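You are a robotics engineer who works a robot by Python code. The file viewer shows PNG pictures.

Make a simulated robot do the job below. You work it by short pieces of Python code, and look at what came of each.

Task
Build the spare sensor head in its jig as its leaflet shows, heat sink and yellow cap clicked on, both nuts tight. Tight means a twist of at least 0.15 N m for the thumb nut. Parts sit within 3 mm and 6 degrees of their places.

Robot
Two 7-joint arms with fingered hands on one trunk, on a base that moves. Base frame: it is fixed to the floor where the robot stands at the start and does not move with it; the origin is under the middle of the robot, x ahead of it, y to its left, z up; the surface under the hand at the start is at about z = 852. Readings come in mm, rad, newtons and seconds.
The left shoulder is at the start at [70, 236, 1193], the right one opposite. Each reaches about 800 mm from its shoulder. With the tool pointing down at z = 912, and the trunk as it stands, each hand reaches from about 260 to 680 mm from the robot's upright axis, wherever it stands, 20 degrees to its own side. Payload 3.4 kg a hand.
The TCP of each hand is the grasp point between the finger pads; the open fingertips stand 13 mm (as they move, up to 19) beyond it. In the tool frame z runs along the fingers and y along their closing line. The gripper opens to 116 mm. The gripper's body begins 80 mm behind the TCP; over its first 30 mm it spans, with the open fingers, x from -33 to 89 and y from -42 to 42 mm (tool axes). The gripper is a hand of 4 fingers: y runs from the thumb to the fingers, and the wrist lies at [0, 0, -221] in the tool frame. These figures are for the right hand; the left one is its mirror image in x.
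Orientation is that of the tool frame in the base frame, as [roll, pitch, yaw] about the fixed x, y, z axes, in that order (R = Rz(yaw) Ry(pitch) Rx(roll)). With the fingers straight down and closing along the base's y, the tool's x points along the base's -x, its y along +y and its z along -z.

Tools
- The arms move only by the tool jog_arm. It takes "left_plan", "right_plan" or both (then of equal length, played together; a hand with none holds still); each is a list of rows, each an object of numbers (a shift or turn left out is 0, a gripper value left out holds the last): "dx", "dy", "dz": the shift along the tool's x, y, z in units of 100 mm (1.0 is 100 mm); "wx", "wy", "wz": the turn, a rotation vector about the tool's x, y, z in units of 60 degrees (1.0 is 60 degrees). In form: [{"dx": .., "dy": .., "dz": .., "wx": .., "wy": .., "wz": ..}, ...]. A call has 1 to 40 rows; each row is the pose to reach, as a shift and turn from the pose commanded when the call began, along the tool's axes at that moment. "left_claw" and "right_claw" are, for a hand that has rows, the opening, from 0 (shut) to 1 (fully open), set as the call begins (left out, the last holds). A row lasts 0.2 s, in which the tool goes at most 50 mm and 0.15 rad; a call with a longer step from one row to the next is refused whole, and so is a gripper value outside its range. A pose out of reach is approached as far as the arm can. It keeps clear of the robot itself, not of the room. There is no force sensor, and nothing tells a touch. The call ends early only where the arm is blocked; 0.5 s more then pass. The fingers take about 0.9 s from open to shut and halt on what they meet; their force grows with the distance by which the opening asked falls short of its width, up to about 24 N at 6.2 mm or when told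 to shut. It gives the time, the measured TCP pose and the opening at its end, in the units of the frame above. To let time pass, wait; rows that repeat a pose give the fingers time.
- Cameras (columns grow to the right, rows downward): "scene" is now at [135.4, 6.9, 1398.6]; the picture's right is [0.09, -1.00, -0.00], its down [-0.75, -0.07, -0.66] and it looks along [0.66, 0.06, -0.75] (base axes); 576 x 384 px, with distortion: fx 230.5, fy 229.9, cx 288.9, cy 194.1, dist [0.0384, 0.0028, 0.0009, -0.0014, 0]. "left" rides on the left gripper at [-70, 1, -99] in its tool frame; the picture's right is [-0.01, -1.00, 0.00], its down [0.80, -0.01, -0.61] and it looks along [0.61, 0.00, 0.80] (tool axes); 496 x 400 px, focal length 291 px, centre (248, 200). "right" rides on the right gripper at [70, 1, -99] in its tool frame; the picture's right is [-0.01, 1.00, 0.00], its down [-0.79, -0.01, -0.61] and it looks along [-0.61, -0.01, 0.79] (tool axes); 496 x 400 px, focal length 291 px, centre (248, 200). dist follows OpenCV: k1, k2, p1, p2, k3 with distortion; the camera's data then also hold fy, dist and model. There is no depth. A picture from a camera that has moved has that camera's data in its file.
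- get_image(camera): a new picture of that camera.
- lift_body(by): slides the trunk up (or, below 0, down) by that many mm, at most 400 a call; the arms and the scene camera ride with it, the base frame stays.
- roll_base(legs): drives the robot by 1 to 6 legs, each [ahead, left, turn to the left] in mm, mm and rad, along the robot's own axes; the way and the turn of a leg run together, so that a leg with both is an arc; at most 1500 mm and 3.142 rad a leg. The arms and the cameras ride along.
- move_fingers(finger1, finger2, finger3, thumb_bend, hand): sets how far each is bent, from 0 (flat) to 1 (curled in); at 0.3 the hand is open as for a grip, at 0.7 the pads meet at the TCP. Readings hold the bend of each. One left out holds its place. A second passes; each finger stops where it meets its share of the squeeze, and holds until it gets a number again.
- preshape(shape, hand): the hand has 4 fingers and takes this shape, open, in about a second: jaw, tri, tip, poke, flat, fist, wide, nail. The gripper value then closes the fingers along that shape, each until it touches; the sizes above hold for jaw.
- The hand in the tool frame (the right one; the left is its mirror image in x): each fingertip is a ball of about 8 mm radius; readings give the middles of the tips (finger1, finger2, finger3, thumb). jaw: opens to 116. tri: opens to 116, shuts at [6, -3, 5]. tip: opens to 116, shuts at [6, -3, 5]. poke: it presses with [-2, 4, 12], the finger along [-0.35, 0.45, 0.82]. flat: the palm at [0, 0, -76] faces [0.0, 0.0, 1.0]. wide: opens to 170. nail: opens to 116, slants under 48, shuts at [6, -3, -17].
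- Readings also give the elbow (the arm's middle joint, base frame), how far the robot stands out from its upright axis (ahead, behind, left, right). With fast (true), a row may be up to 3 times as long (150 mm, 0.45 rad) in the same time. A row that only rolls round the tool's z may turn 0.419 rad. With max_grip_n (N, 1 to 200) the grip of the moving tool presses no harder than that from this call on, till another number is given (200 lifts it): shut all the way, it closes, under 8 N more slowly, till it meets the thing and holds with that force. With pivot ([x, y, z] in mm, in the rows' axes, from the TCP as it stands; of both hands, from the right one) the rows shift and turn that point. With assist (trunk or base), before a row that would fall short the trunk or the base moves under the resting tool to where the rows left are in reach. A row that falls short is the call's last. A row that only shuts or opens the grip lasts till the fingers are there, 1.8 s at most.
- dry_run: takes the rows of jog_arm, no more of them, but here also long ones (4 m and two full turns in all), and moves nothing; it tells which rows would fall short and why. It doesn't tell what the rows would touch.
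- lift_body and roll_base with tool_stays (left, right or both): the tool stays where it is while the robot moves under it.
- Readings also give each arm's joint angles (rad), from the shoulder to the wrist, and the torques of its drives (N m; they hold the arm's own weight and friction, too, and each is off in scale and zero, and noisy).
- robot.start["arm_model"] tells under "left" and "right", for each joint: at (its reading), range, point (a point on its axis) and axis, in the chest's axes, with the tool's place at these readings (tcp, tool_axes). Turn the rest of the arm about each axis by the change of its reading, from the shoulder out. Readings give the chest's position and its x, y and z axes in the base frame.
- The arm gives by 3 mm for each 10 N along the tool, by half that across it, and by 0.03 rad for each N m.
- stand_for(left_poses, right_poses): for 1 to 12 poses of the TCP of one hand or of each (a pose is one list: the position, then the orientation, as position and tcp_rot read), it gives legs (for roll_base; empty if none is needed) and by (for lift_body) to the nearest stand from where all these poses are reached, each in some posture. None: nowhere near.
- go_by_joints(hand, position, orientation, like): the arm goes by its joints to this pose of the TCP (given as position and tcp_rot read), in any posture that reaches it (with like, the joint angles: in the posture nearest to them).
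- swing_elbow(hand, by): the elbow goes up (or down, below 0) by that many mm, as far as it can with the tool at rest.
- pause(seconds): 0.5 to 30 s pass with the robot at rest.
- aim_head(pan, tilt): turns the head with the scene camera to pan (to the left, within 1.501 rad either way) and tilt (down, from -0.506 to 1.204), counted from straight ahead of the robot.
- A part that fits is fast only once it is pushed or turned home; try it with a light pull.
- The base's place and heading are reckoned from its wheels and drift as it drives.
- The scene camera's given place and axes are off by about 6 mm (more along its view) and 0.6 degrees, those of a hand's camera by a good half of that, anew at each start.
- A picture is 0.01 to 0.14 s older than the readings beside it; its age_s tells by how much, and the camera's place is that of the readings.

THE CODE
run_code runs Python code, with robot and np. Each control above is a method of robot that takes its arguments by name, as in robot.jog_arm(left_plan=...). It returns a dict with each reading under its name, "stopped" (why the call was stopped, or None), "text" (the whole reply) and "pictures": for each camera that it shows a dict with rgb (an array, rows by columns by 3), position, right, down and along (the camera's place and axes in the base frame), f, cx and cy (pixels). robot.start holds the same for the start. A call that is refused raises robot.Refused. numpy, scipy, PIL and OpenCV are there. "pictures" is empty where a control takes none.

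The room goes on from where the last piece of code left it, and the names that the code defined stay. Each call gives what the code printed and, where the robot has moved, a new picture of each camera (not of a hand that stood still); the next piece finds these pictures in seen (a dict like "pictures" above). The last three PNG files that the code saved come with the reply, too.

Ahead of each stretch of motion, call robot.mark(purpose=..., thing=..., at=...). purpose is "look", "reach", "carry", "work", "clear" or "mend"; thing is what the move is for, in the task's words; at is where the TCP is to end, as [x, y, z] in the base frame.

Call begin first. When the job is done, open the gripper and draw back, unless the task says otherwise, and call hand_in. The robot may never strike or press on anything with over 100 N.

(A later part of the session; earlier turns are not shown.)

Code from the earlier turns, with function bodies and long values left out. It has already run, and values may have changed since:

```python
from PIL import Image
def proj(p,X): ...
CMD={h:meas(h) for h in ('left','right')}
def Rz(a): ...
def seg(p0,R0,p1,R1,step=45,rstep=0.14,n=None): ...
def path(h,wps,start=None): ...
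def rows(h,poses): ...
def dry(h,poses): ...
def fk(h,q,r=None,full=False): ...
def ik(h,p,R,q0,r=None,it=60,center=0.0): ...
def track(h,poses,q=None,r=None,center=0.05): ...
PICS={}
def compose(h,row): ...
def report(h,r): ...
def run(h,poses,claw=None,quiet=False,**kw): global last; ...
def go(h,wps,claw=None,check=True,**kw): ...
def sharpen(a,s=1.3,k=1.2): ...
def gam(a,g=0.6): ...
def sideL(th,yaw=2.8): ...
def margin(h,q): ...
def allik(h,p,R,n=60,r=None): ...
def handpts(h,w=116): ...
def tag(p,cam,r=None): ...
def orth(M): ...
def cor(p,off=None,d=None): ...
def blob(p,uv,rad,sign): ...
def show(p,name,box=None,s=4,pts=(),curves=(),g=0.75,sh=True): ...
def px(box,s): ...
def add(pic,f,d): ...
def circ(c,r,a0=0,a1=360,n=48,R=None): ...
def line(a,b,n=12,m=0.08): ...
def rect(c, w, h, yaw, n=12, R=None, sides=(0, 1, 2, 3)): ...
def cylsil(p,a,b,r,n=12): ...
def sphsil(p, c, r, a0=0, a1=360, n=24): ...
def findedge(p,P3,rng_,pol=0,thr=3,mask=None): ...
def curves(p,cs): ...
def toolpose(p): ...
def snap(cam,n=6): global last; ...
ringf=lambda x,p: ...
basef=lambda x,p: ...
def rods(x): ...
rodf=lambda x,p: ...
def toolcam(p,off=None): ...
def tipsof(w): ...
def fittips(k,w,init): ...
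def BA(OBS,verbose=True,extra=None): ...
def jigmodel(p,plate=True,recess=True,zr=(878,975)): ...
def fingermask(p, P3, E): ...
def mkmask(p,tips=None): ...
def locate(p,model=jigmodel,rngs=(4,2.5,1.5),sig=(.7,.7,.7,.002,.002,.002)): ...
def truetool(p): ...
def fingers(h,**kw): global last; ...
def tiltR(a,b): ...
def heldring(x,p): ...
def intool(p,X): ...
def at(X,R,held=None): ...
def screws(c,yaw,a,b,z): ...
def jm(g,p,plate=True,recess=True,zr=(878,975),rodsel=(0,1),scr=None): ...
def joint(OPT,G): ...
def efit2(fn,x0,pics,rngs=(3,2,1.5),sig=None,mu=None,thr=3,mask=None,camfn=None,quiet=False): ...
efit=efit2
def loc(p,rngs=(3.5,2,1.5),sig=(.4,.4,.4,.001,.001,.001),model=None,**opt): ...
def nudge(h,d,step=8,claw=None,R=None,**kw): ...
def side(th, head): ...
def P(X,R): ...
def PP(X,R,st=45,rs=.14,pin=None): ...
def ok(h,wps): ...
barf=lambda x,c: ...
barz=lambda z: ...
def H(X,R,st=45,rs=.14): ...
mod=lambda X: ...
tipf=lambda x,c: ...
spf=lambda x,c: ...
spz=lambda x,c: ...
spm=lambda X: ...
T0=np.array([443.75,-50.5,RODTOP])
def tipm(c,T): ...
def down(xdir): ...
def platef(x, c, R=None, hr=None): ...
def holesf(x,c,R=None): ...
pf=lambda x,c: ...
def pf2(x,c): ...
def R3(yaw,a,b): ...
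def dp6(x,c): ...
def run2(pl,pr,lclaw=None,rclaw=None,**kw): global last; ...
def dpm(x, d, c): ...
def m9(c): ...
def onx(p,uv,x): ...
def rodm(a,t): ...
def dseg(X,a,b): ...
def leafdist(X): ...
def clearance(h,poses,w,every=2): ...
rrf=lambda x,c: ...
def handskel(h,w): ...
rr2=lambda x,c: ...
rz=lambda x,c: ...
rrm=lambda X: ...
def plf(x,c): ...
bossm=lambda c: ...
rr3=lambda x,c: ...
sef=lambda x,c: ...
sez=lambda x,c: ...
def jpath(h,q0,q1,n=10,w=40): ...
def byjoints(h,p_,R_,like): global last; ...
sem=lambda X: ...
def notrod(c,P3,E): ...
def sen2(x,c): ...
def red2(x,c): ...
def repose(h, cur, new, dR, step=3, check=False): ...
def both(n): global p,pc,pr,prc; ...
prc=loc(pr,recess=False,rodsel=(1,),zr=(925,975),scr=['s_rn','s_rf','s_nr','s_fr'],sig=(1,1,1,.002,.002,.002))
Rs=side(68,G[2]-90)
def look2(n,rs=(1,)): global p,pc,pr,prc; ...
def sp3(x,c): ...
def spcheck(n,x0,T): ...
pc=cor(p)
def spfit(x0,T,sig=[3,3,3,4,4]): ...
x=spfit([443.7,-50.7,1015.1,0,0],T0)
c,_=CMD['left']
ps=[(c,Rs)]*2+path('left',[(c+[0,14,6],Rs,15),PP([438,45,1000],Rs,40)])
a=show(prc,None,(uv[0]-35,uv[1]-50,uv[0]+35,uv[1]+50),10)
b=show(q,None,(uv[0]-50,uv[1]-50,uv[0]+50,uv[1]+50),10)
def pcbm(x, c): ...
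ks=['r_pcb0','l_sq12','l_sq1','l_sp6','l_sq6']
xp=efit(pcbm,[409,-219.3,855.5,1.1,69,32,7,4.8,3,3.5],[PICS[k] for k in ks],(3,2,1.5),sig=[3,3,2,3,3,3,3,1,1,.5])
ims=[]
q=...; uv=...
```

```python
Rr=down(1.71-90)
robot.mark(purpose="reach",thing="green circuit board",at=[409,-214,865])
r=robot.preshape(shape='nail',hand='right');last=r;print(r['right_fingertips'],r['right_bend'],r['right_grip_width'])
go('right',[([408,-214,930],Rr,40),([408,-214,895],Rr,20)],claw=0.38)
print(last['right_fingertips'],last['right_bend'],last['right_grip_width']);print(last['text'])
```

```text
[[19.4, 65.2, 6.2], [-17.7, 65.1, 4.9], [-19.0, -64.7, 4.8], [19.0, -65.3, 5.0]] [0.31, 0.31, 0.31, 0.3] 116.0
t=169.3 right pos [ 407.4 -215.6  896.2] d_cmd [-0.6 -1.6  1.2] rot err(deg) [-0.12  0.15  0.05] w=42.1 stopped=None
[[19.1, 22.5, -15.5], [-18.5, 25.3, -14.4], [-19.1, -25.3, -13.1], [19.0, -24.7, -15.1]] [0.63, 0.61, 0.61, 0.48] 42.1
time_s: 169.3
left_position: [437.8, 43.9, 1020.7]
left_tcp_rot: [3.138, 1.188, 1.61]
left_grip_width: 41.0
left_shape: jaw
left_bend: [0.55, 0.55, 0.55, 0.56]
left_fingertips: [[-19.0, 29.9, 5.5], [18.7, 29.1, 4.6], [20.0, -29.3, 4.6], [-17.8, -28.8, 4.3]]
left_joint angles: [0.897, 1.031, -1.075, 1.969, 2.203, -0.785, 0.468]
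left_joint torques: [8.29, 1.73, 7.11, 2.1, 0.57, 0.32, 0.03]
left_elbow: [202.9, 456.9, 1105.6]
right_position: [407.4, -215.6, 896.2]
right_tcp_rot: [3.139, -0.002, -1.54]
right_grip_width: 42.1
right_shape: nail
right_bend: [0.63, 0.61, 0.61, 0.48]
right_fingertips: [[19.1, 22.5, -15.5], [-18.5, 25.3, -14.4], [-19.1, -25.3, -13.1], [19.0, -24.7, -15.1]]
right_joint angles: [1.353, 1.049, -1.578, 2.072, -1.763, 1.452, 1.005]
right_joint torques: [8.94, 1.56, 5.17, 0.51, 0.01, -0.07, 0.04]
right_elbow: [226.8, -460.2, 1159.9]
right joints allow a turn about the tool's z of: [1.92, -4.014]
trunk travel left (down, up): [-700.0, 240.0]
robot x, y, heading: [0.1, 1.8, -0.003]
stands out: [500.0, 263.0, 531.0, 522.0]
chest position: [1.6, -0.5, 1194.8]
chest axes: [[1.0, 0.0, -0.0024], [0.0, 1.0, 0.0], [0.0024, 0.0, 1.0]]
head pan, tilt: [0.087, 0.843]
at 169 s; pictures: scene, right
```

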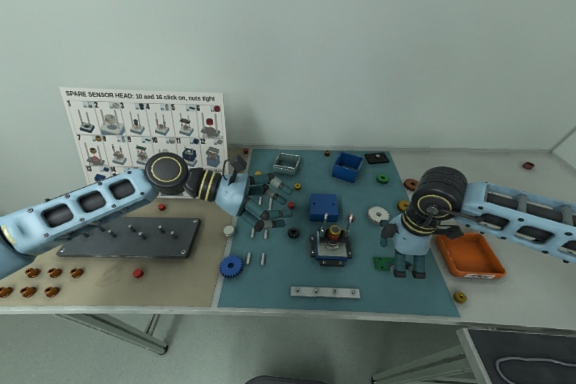

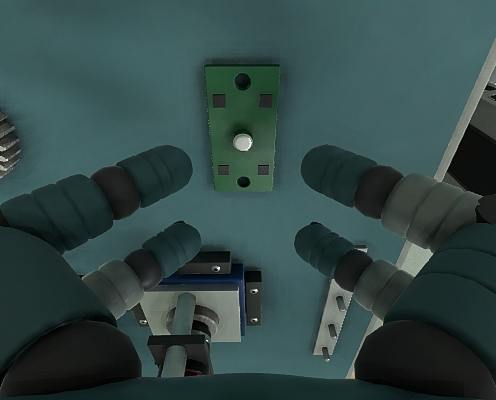

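```python
pr=PICS['r_pcb1']=snap('right',6);pr['key']='R'
prc=loc(pr,model=lambda c:pcbm(xp,c),sig=(1.5,1.5,1.5,.001,.001,.001),rngs=(5,3,2,1.5))
t,Rt=truetool(pr);print('true tcp',t,Rt[:,2],Rt[:,0]);print(pr['tips'])
p=PICS['l_pcb1']=snap('left',6);p['key']='L';pc=loc(p,recess=False,rodsel=(),scr=['s_ln','s_lf','s_nr','s_nl','s_fl','s_fr'],sig=(.8,.8,.8,.0015,.0015,.0015))
W=pr['tips']@Rt.T+t
uv=proj(pc,[409,-219,885]);show(pc,'b.png',(uv[0]-60,uv[1]-50,uv[0]+60,uv[1]+50),9,pts=proj(pc,W))
show(prc,'a.png',(130,40,370,280),4,curves=curves(prc,pcbm(xp,prc)),pts=proj(prc,W))
```

```text
fit [-0.68 -1.04  0.96 -0.    0.    0.  ] n 92 of 112 med px 0.39 inl 0.67
 delta [-0.68 -1.04  0.96] [-0.    0.    0.01]
true tcp [ 405.97 -216.05  896.75] [-0.  0. -1.] [ 0.03 -1.   -0.  ]
[[ 19.1  22.5 -15.5]
 [-18.5  25.3 -14.4]
 [-19.1 -25.3 -13.1]
 [ 19.  -24.7 -15.1]]
fit [-0.03 -1.36 -0.14 -0.    0.    0.  ] n 137 of 142 med px 0.2 inl 0.93
 delta [-0.03 -1.36 -0.14] [-0.05  0.01  0.01]
at 169 s; pictures: b.png, a.png
```

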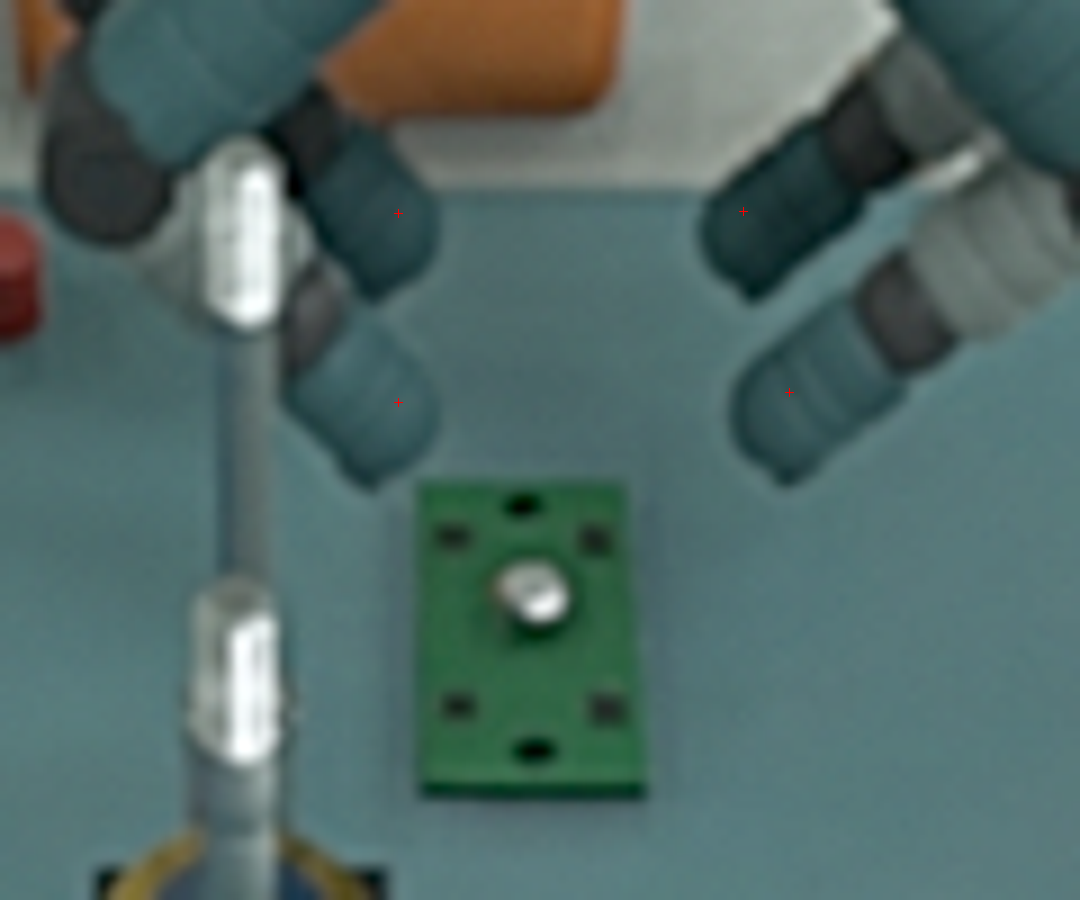

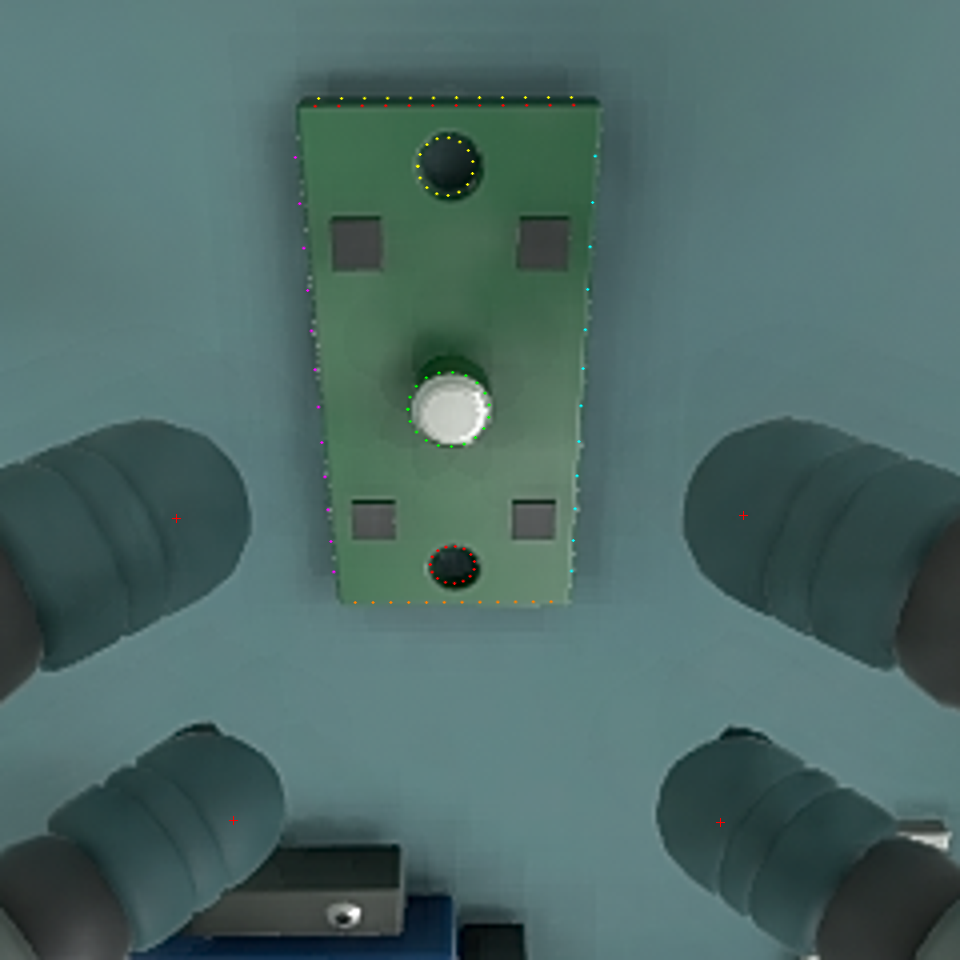

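```python
nudge('right',[3.2,-3.6,-41],step=15)
pr=PICS['r_pcb2']=snap('right',6);pr['key']='R'
prc=loc(pr,model=lambda c:pcbm(xp,c),sig=(1.5,1.5,1.5,.001,.001,.001),rngs=(5,3,2,1.5))
t,Rt=truetool(pr);print('true tcp',t,Rt[:,2],Rt[:,0]);print(pr['tips'],pr['w'])
p=PICS['l_pcb2']=snap('left',6);p['key']='L';p['delta']=PICS['l_pcb1']['delta'];pc=loc(p,recess=False,rodsel=(),scr=['s_ln','s_lf','s_nr','s_nl','s_fl','s_fr'],sig=(.8,.8,.8,.0015,.0015,.0015))
W=pr['tips']@Rt.T+t
uv=proj(pc,[409,-219,865]);show(pc,'b.png',(uv[0]-50,uv[1]-45,uv[0]+50,uv[1]+35),10,pts=list(proj(pc,W))+list(proj(pc,np.c_[W[:,:2],[852.5]*4])))
show(prc,'a.png',(130,60,370,300),4,curves=curves(prc,pcbm(xp,prc)),pts=proj(prc,W))
```

```text
t=170.5 right pos [ 410.7 -217.   854.1] d_cmd [-0.5  0.6  0.1] rot err(deg) [-0.01  0.26  0.05] w=43.5 stopped=None
fit [-0.48 -0.23  0.57  0.   -0.    0.  ] n 85 of 112 med px 0.31 inl 0.65
 delta [-0.48 -0.23  0.57] [ 0.   -0.02  0.05]
true tcp [ 410.   -217.76  853.27] [-0. -0. -1.] [ 0.03 -1.   -0.  ]
[[ 18.7  27.5 -15.5]
 [-18.6  27.4 -14.6]
 [-18.7 -27.8 -14.5]
 [ 19.5 -27.6 -14.5]] 43.5
fit [-0.02 -1.33 -0.24 -0.    0.    0.  ] n 137 of 142 med px 0.21 inl 0.92
 delta [-0.02 -1.33 -0.24] [-0.05  0.01  0.01]
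at 170 s; pictures: scene, right, b.png, a.png
```

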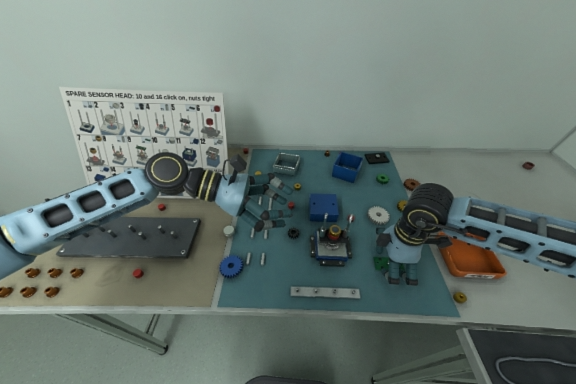

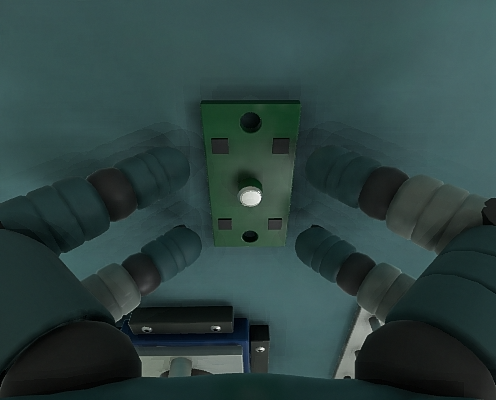

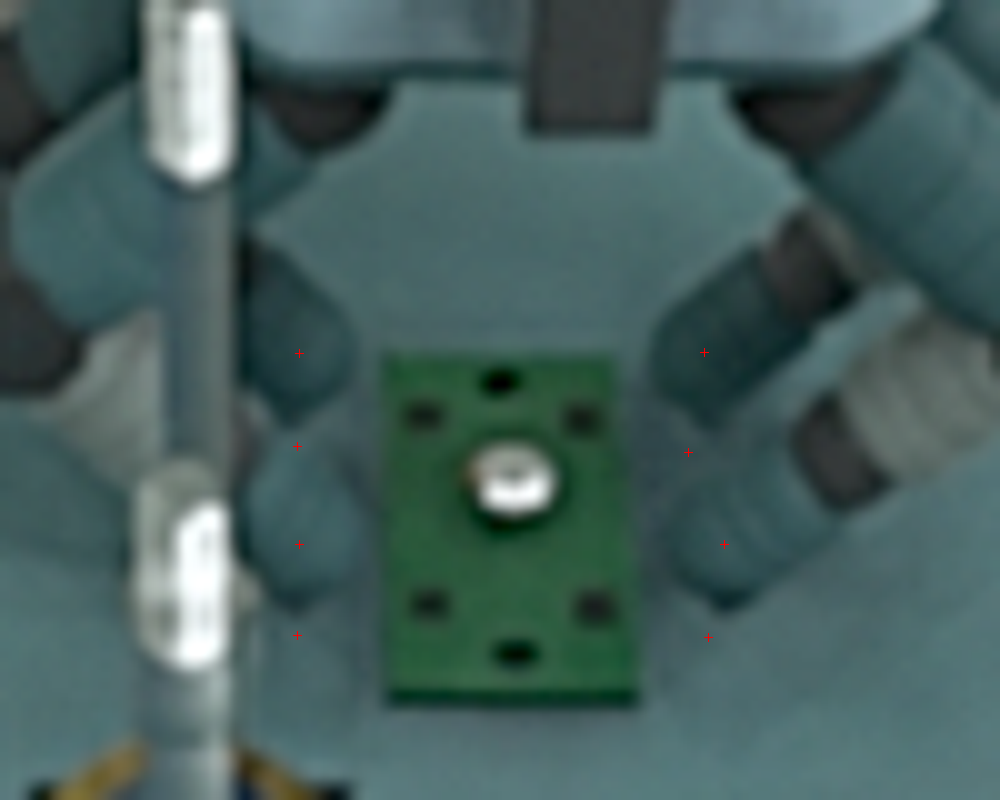

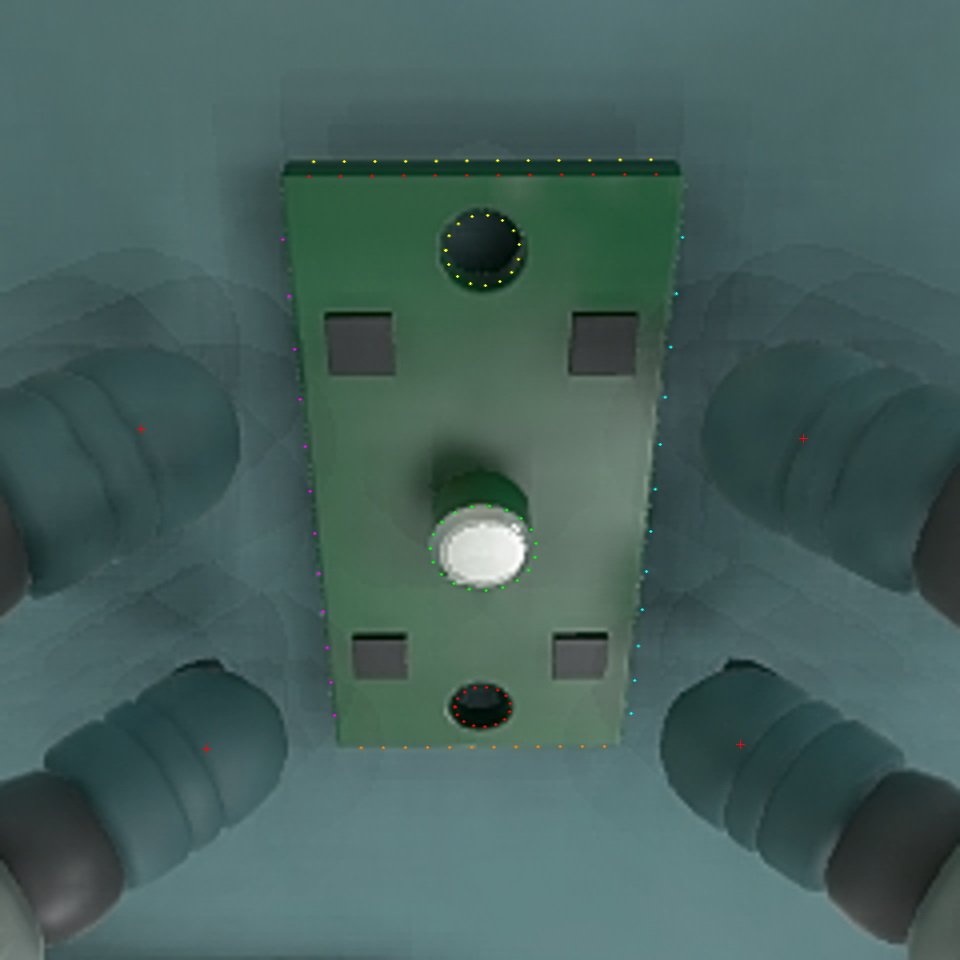

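```python
nudge('right',[-0.8,-1.5,-6.5],step=3)
print(last['right_fingertips'],last['right_joint torques'])
pr=PICS['r_pcb3']=snap('right',6);pr['key']='R'
prc=loc(pr,model=lambda c:pcbm(xp,c),sig=(1.5,1.5,1.5,.001,.001,.001),rngs=(5,3,2,1.5))
t,Rt=truetool(pr);print('true tcp',t,Rt[:,2],Rt[:,0]);print(pr['tips'],pr['w'])
p=PICS['l_pcb3']=snap('left',6);p['key']='L';p['delta']=PICS['l_pcb1']['delta'];pc=loc(p,recess=False,rodsel=(),scr=['s_ln','s_lf','s_nr','s_nl','s_fl','s_fr'],sig=(.8,.8,.8,.0015,.0015,.0015))
W=pr['tips']@Rt.T+t
uv=proj(pc,[409,-219,865]);show(pc,'b.png',(uv[0]-50,uv[1]-45,uv[0]+50,uv[1]+35),10,pts=list(proj(pc,W))+list(proj(pc,np.c_[W[:,:2],[852.5]*4])))
show(prc,'a.png',(130,60,370,300),4)
```

```text
t=171.6 right pos [ 410.  -218.3  847.1] d_cmd [-0.4  0.8 -0.4] rot err(deg) [-0.    0.15  0.05] w=43.5 stopped=None
[[18.7, 27.5, -15.5], [-18.6, 27.4, -14.6], [-18.7, -27.8, -14.5], [19.5, -27.6, -14.5]] [8.73, 1.94, 5.23, 0.88, 0.04, 0.08, 0.08]
fit [ 0.19 -0.25 -0.66  0.   -0.    0.  ] n 80 of 112 med px 0.18 inl 0.76
 delta [ 0.19 -0.25 -0.66] [ 0.01 -0.02  0.02]
true tcp [ 409.29 -219.75  846.86] [-0.  0. -1.] [ 0.03 -1.   -0.  ]
[[ 18.7  27.5 -15.5]
 [-18.6  27.4 -14.6]
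 [-18.7 -27.8 -14.5]
 [ 19.5 -27.6 -14.5]] 43.5
fit [-0.02 -1.36 -0.23 -0.    0.    0.  ] n 136 of 142 med px 0.19 inl 0.9
 delta [-0.02 -1.36 -0.23] [-0.05  0.02  0.02]
at 172 s; pictures: scene, right, b.png, a.png
```

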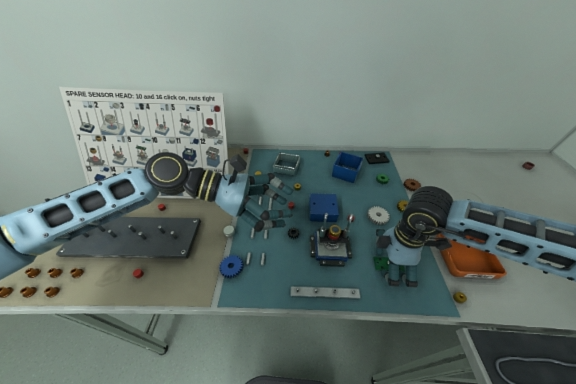

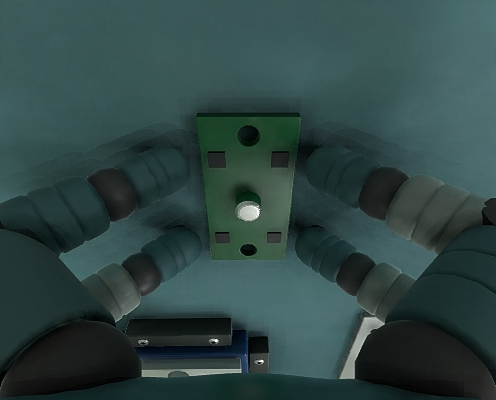

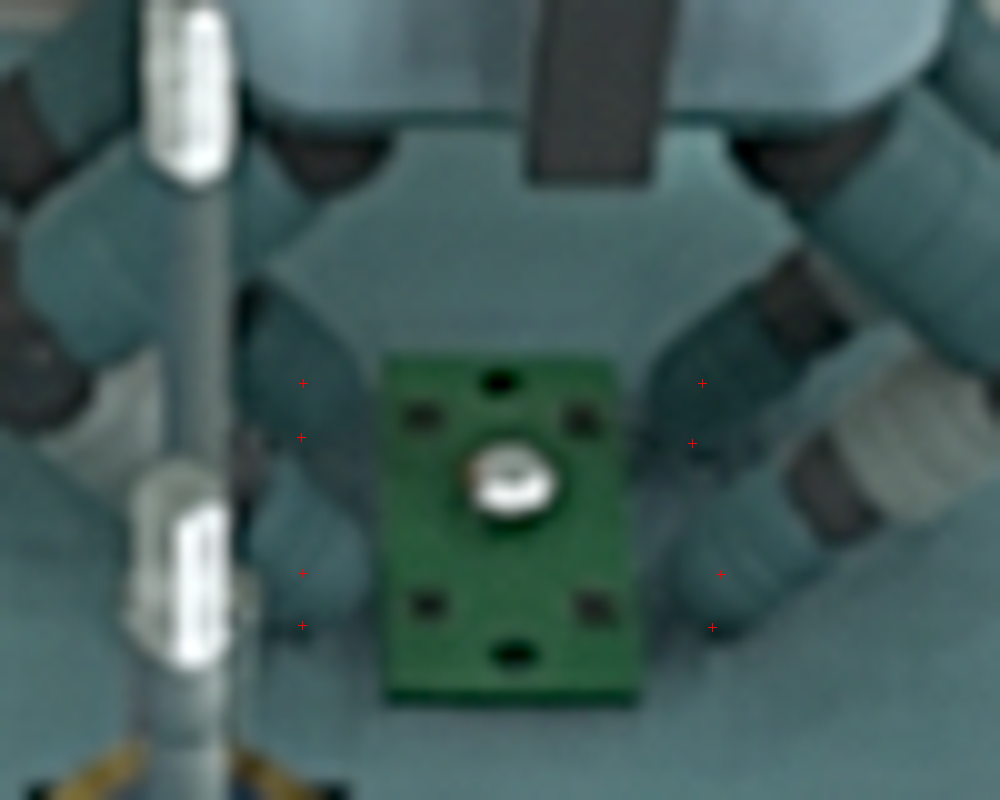

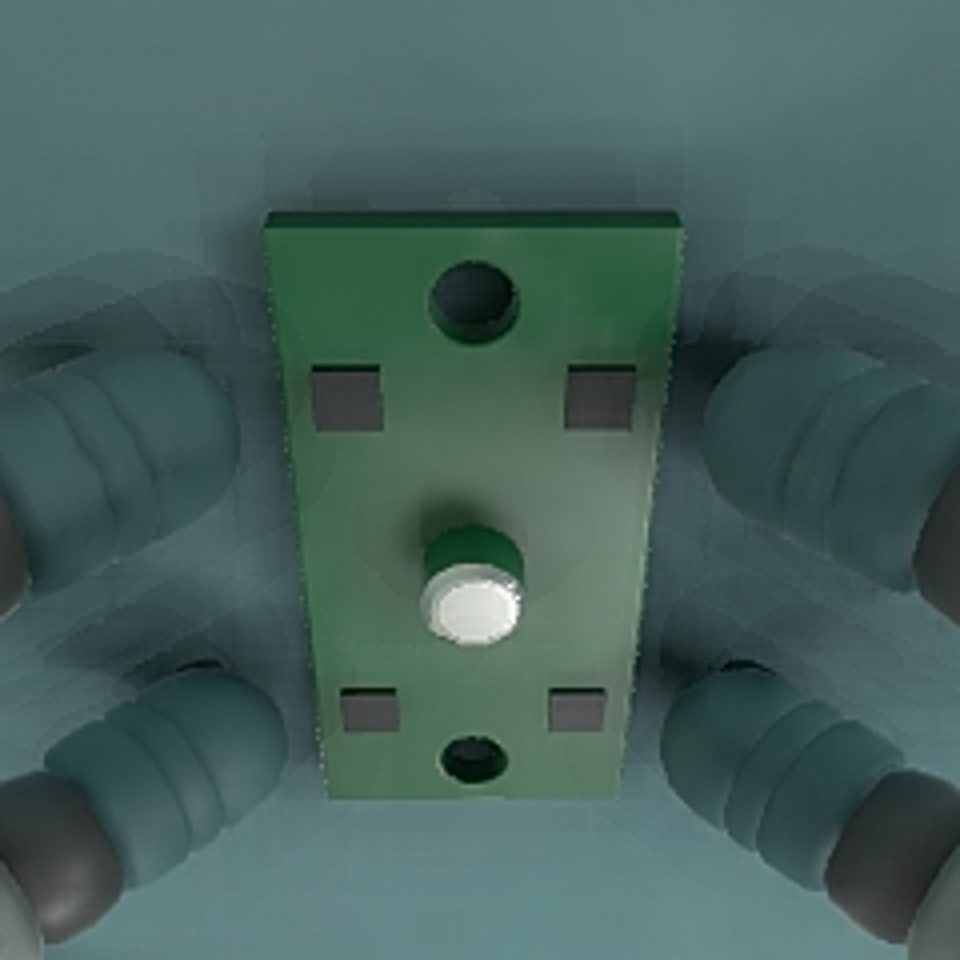

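```python
nudge('right',[0,0,-2.5],step=2.5)
print(last['right_fingertips'],last['right_joint torques'])
pr=PICS['r_pcb4']=snap('right',6);pr['key']='R'
prc=loc(pr,model=lambda c:pcbm(xp,c),sig=(1.5,1.5,1.5,.001,.001,.001),rngs=(5,3,2,1.5))
t,Rt=truetool(pr);print('true tcp',t,Rt[:,2],Rt[:,0]);print(pr['tips'],pr['w'])
a=show(cor(PICS['r_pcb3']),None,(150,200,350,280),6,g=.5);b=show(prc,None,(150,200,350,280),6,g=.5)
Image.fromarray(np.vstack([a,b])).save('a.png')
```

```text
t=172.3 right pos [ 410.3 -219.7  847.1] d_cmd [-0.1 -0.6  2.1] rot err(deg) [-0.    0.03 -0.06] w=42.8 stopped=None
[[18.7, 27.5, -15.5], [-18.6, 27.4, -14.6], [-18.7, -27.8, -14.5], [19.5, -27.6, -14.5]] [7.96, 1.66, 4.57, 0.58, -0.11, -0.23, 0.06]
fit [-0.03 -1.05  0.46 -0.   -0.    0.  ] n 85 of 112 med px 0.27 inl 0.66
 delta [-0.03 -1.05  0.46] [-0.01 -0.03  0.04]
true tcp [ 409.47 -219.68  845.66] [ 0.  0. -1.] [ 0.03 -1.    0.  ]
[[ 18.7  27.5 -15.5]
 [-18.6  27.4 -14.6]
 [-18.7 -27.8 -14.5]
 [ 19.5 -27.6 -14.5]] 42.8
at 172 s; pictures: scene, a.png
```

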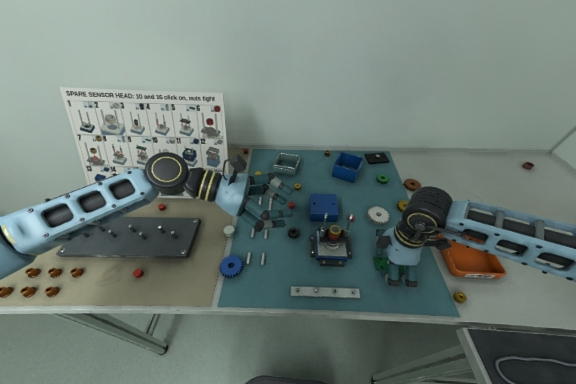

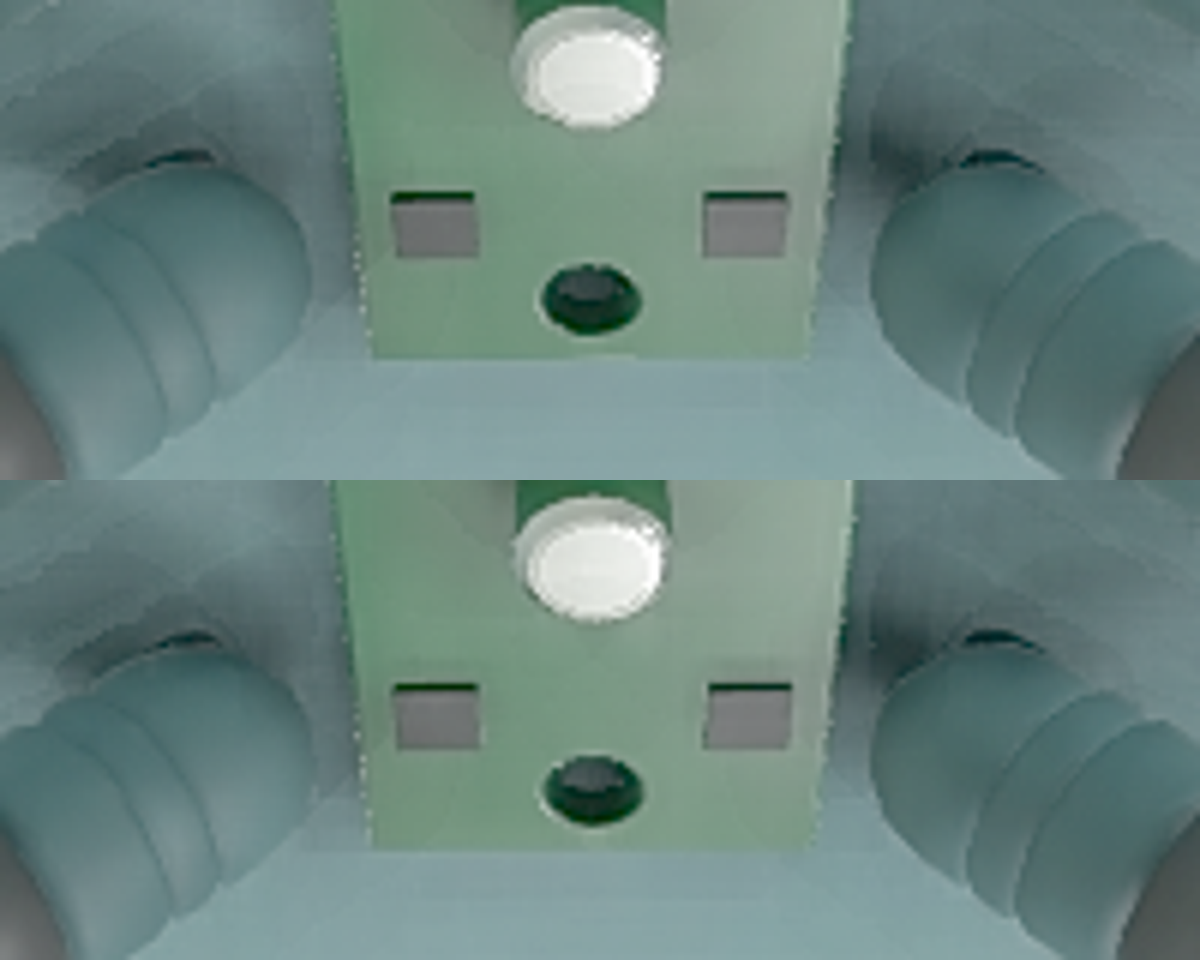

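```python
c,R_=CMD['right']
run('right',[(c,R_)],0.0,max_grip_n=5)
print(last['right_fingertips'],last['right_grip_width'],last['right_joint torques'])
pr=PICS['r_pcb5']=snap('right',6);pr['key']='R';pr['delta']=PICS['r_pcb4']['delta'];prc=cor(pr)
p=PICS['l_pcb5']=snap('left',6);p['key']='L';p['delta']=PICS['l_pcb3']['delta'];pc=cor(p)
uv=proj(pc,[409,-219,865]);show(pc,'b.png',(uv[0]-50,uv[1]-45,uv[0]+50,uv[1]+35),10)
show(prc,'a.png',(130,60,370,300),4,curves=curves(prc,pcbm(xp,prc)))
```

```text
t=173.2 right pos [ 410.9 -218.9  844.8] d_cmd [ 0.5  0.2 -0.2] rot err(deg) [-0.    0.03  0.05] w=25.7 stopped=None
[[19.6, 22.2, -17.2], [-19.0, 21.7, -16.9], [-19.1, -20.7, -16.9], [18.5, -20.3, -17.0]] 25.7 [9.14, 1.81, 5.12, 0.61, 0.22, 0.23, 0.04]
at 173 s; pictures: scene, right, b.png, a.png
```

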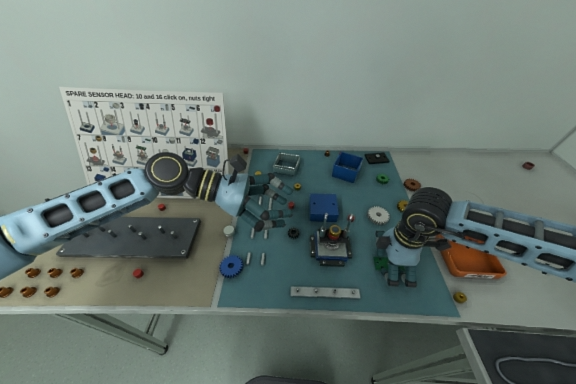

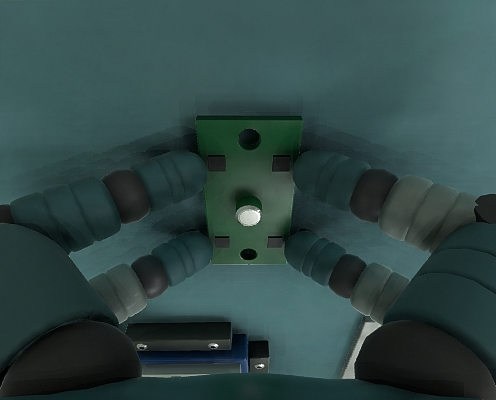

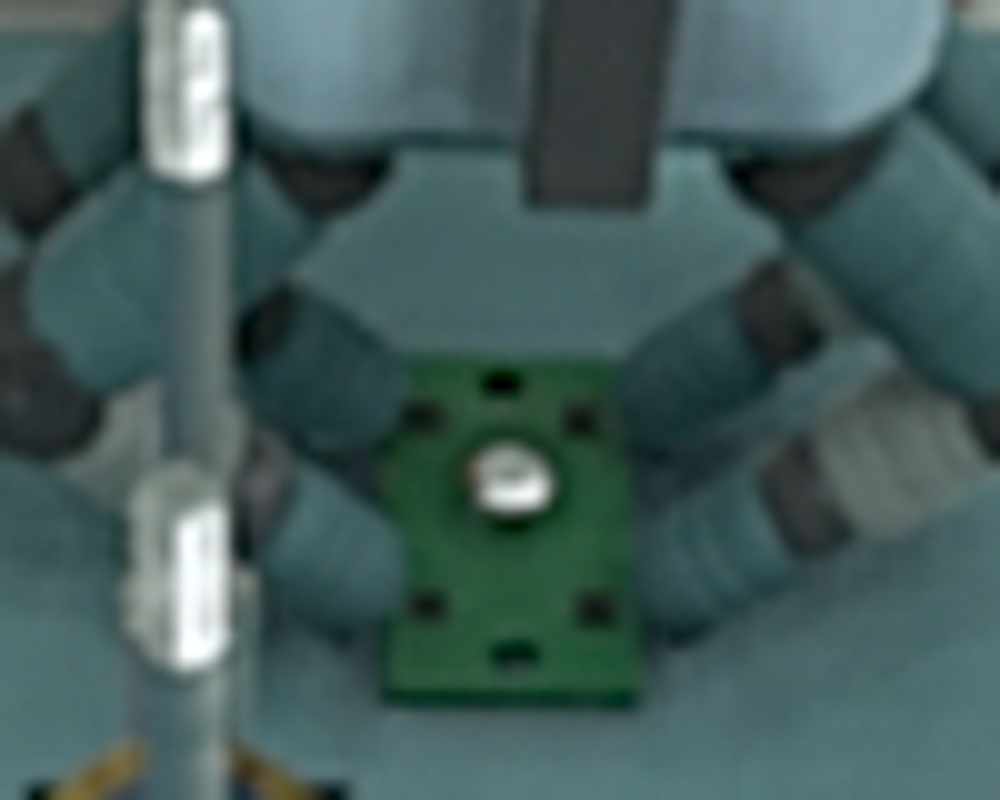

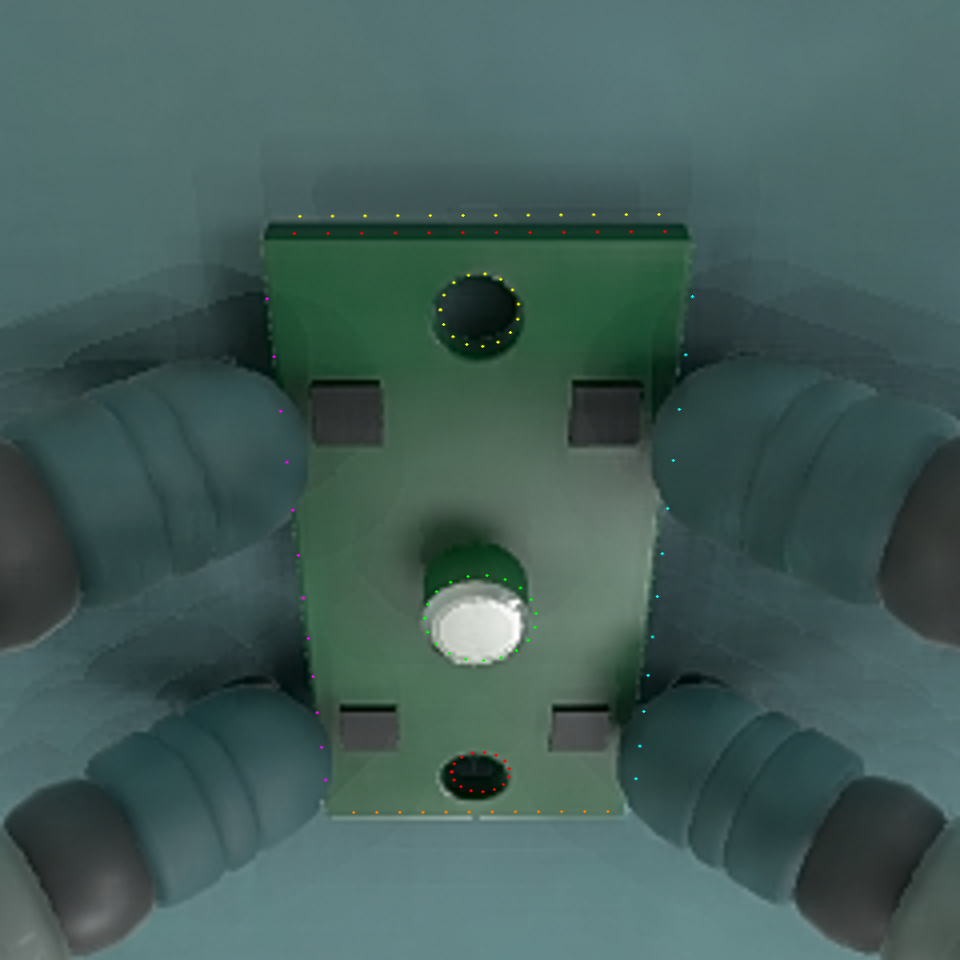

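```python
r=robot.get_image(camera='right');print(r['text'][:900])
pr=PICS['r_pcb6']=snap('right',10);print(pr['tips'],pr['w'],pr['tcp'])
a=show(cor(pr),None,(170,205,330,285),8,g=.45);b=show(cor(pr),None,(170,130,330,190),8,g=.45)
Image.fromarray(np.vstack([b,a])).save('a.png')
p=snap('left',12);p['delta']=PICS['l_pcb3']['delta'];pc=cor(p)
uv=proj(pc,[409,-219,858]);show(pc,'b.png',(uv[0]-36,uv[1]-22,uv[0]+36,uv[1]+26),16,g=.5)
```

```text
taken
[[ 19.6  22.2 -17.2]
 [-19.   21.7 -16.9]
 [-19.1 -20.7 -16.9]
 [ 18.5 -20.3 -17. ]] 25.7 [ 410.9 -218.9  844.8]
at 173 s; pictures: a.png, b.png
```

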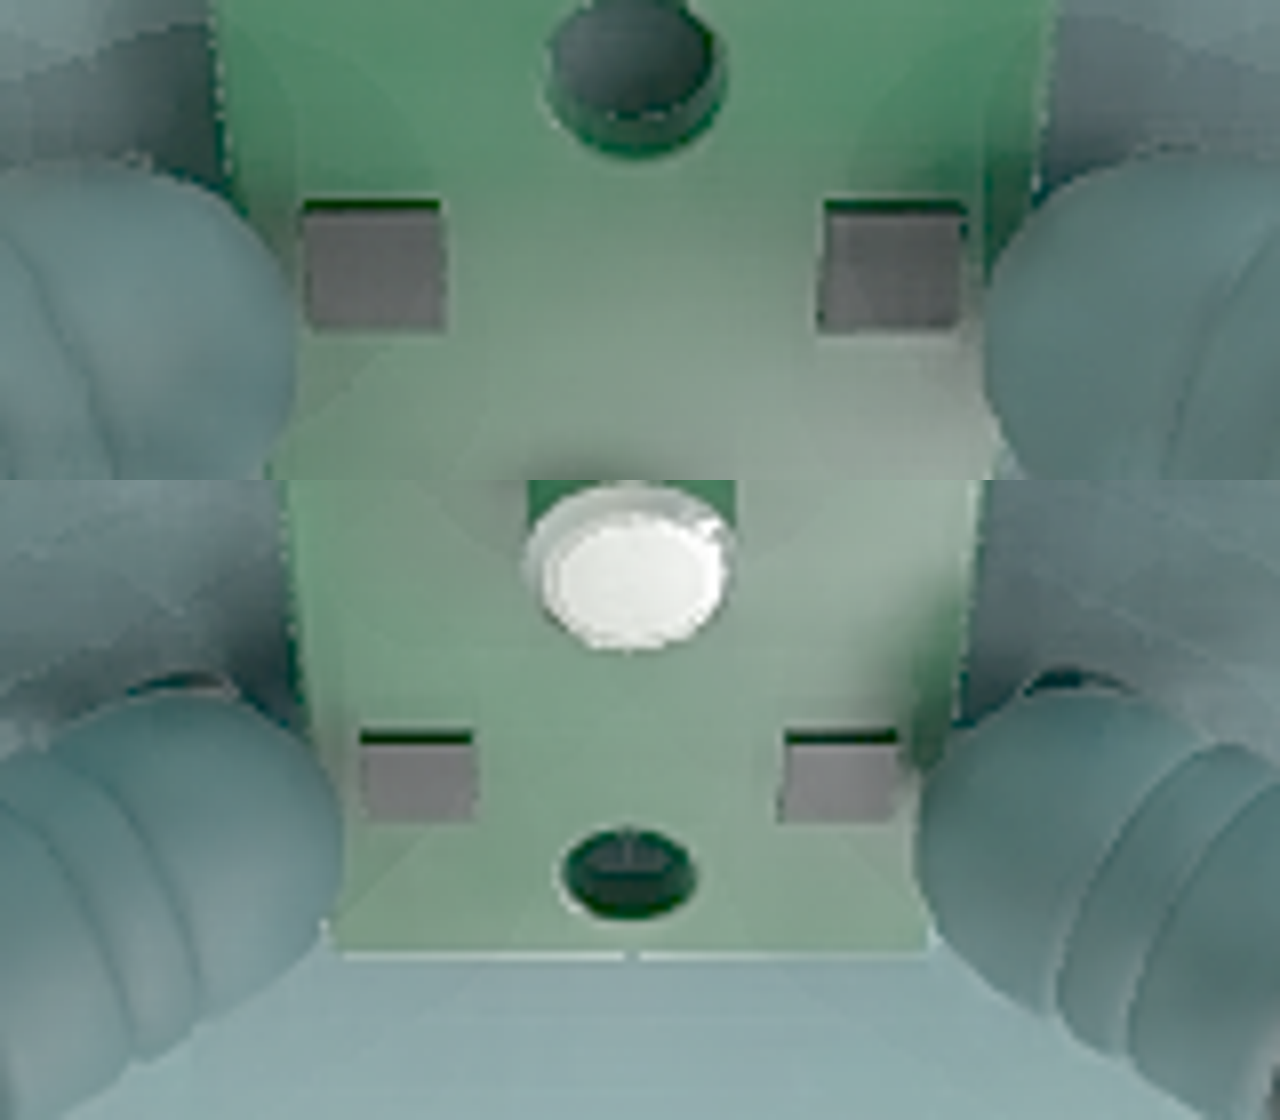

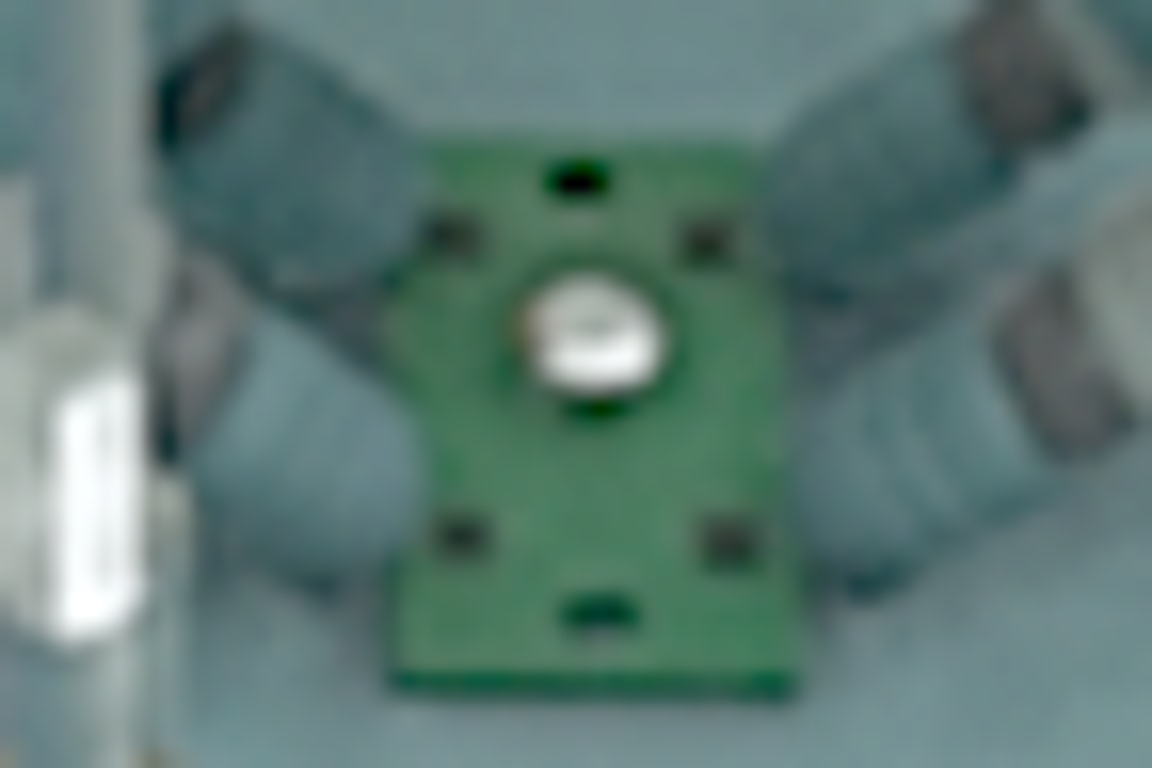

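```python
robot.mark(purpose="carry",thing="green circuit board",at=[445,-78,934])
nudge('right',[0,0,10],step=4)
print(last['right_fingertips'],last['right_grip_width'])
pr=PICS['r_pcb7']=snap('right',6);pr['key']='R';pr['delta']=PICS['r_pcb4']['delta'];prc=cor(pr)
p=PICS['l_pcb7']=snap('left',6);p['key']='L';p['delta']=PICS['l_pcb3']['delta'];pc=cor(p)
uv=proj(pc,[409,-219,865]);show(pc,'b.png',(uv[0]-50,uv[1]-45,uv[0]+50,uv[1]+35),10)
show(prc,'a.png',(130,60,370,300),4)
```

```text
t=174.3 right pos [ 410.7 -219.2  854.8] d_cmd [ 0.3 -0.1 -0.2] rot err(deg) [-0.    0.15 -0.06] w=22.1 stopped=None
[[19.5, 19.3, -16.9], [-19.0, 20.8, -16.5], [-18.5, -17.9, -16.4], [19.3, -19.2, -17.3]] 22.1
at 174 s; pictures: scene, right, b.png, a.png
```

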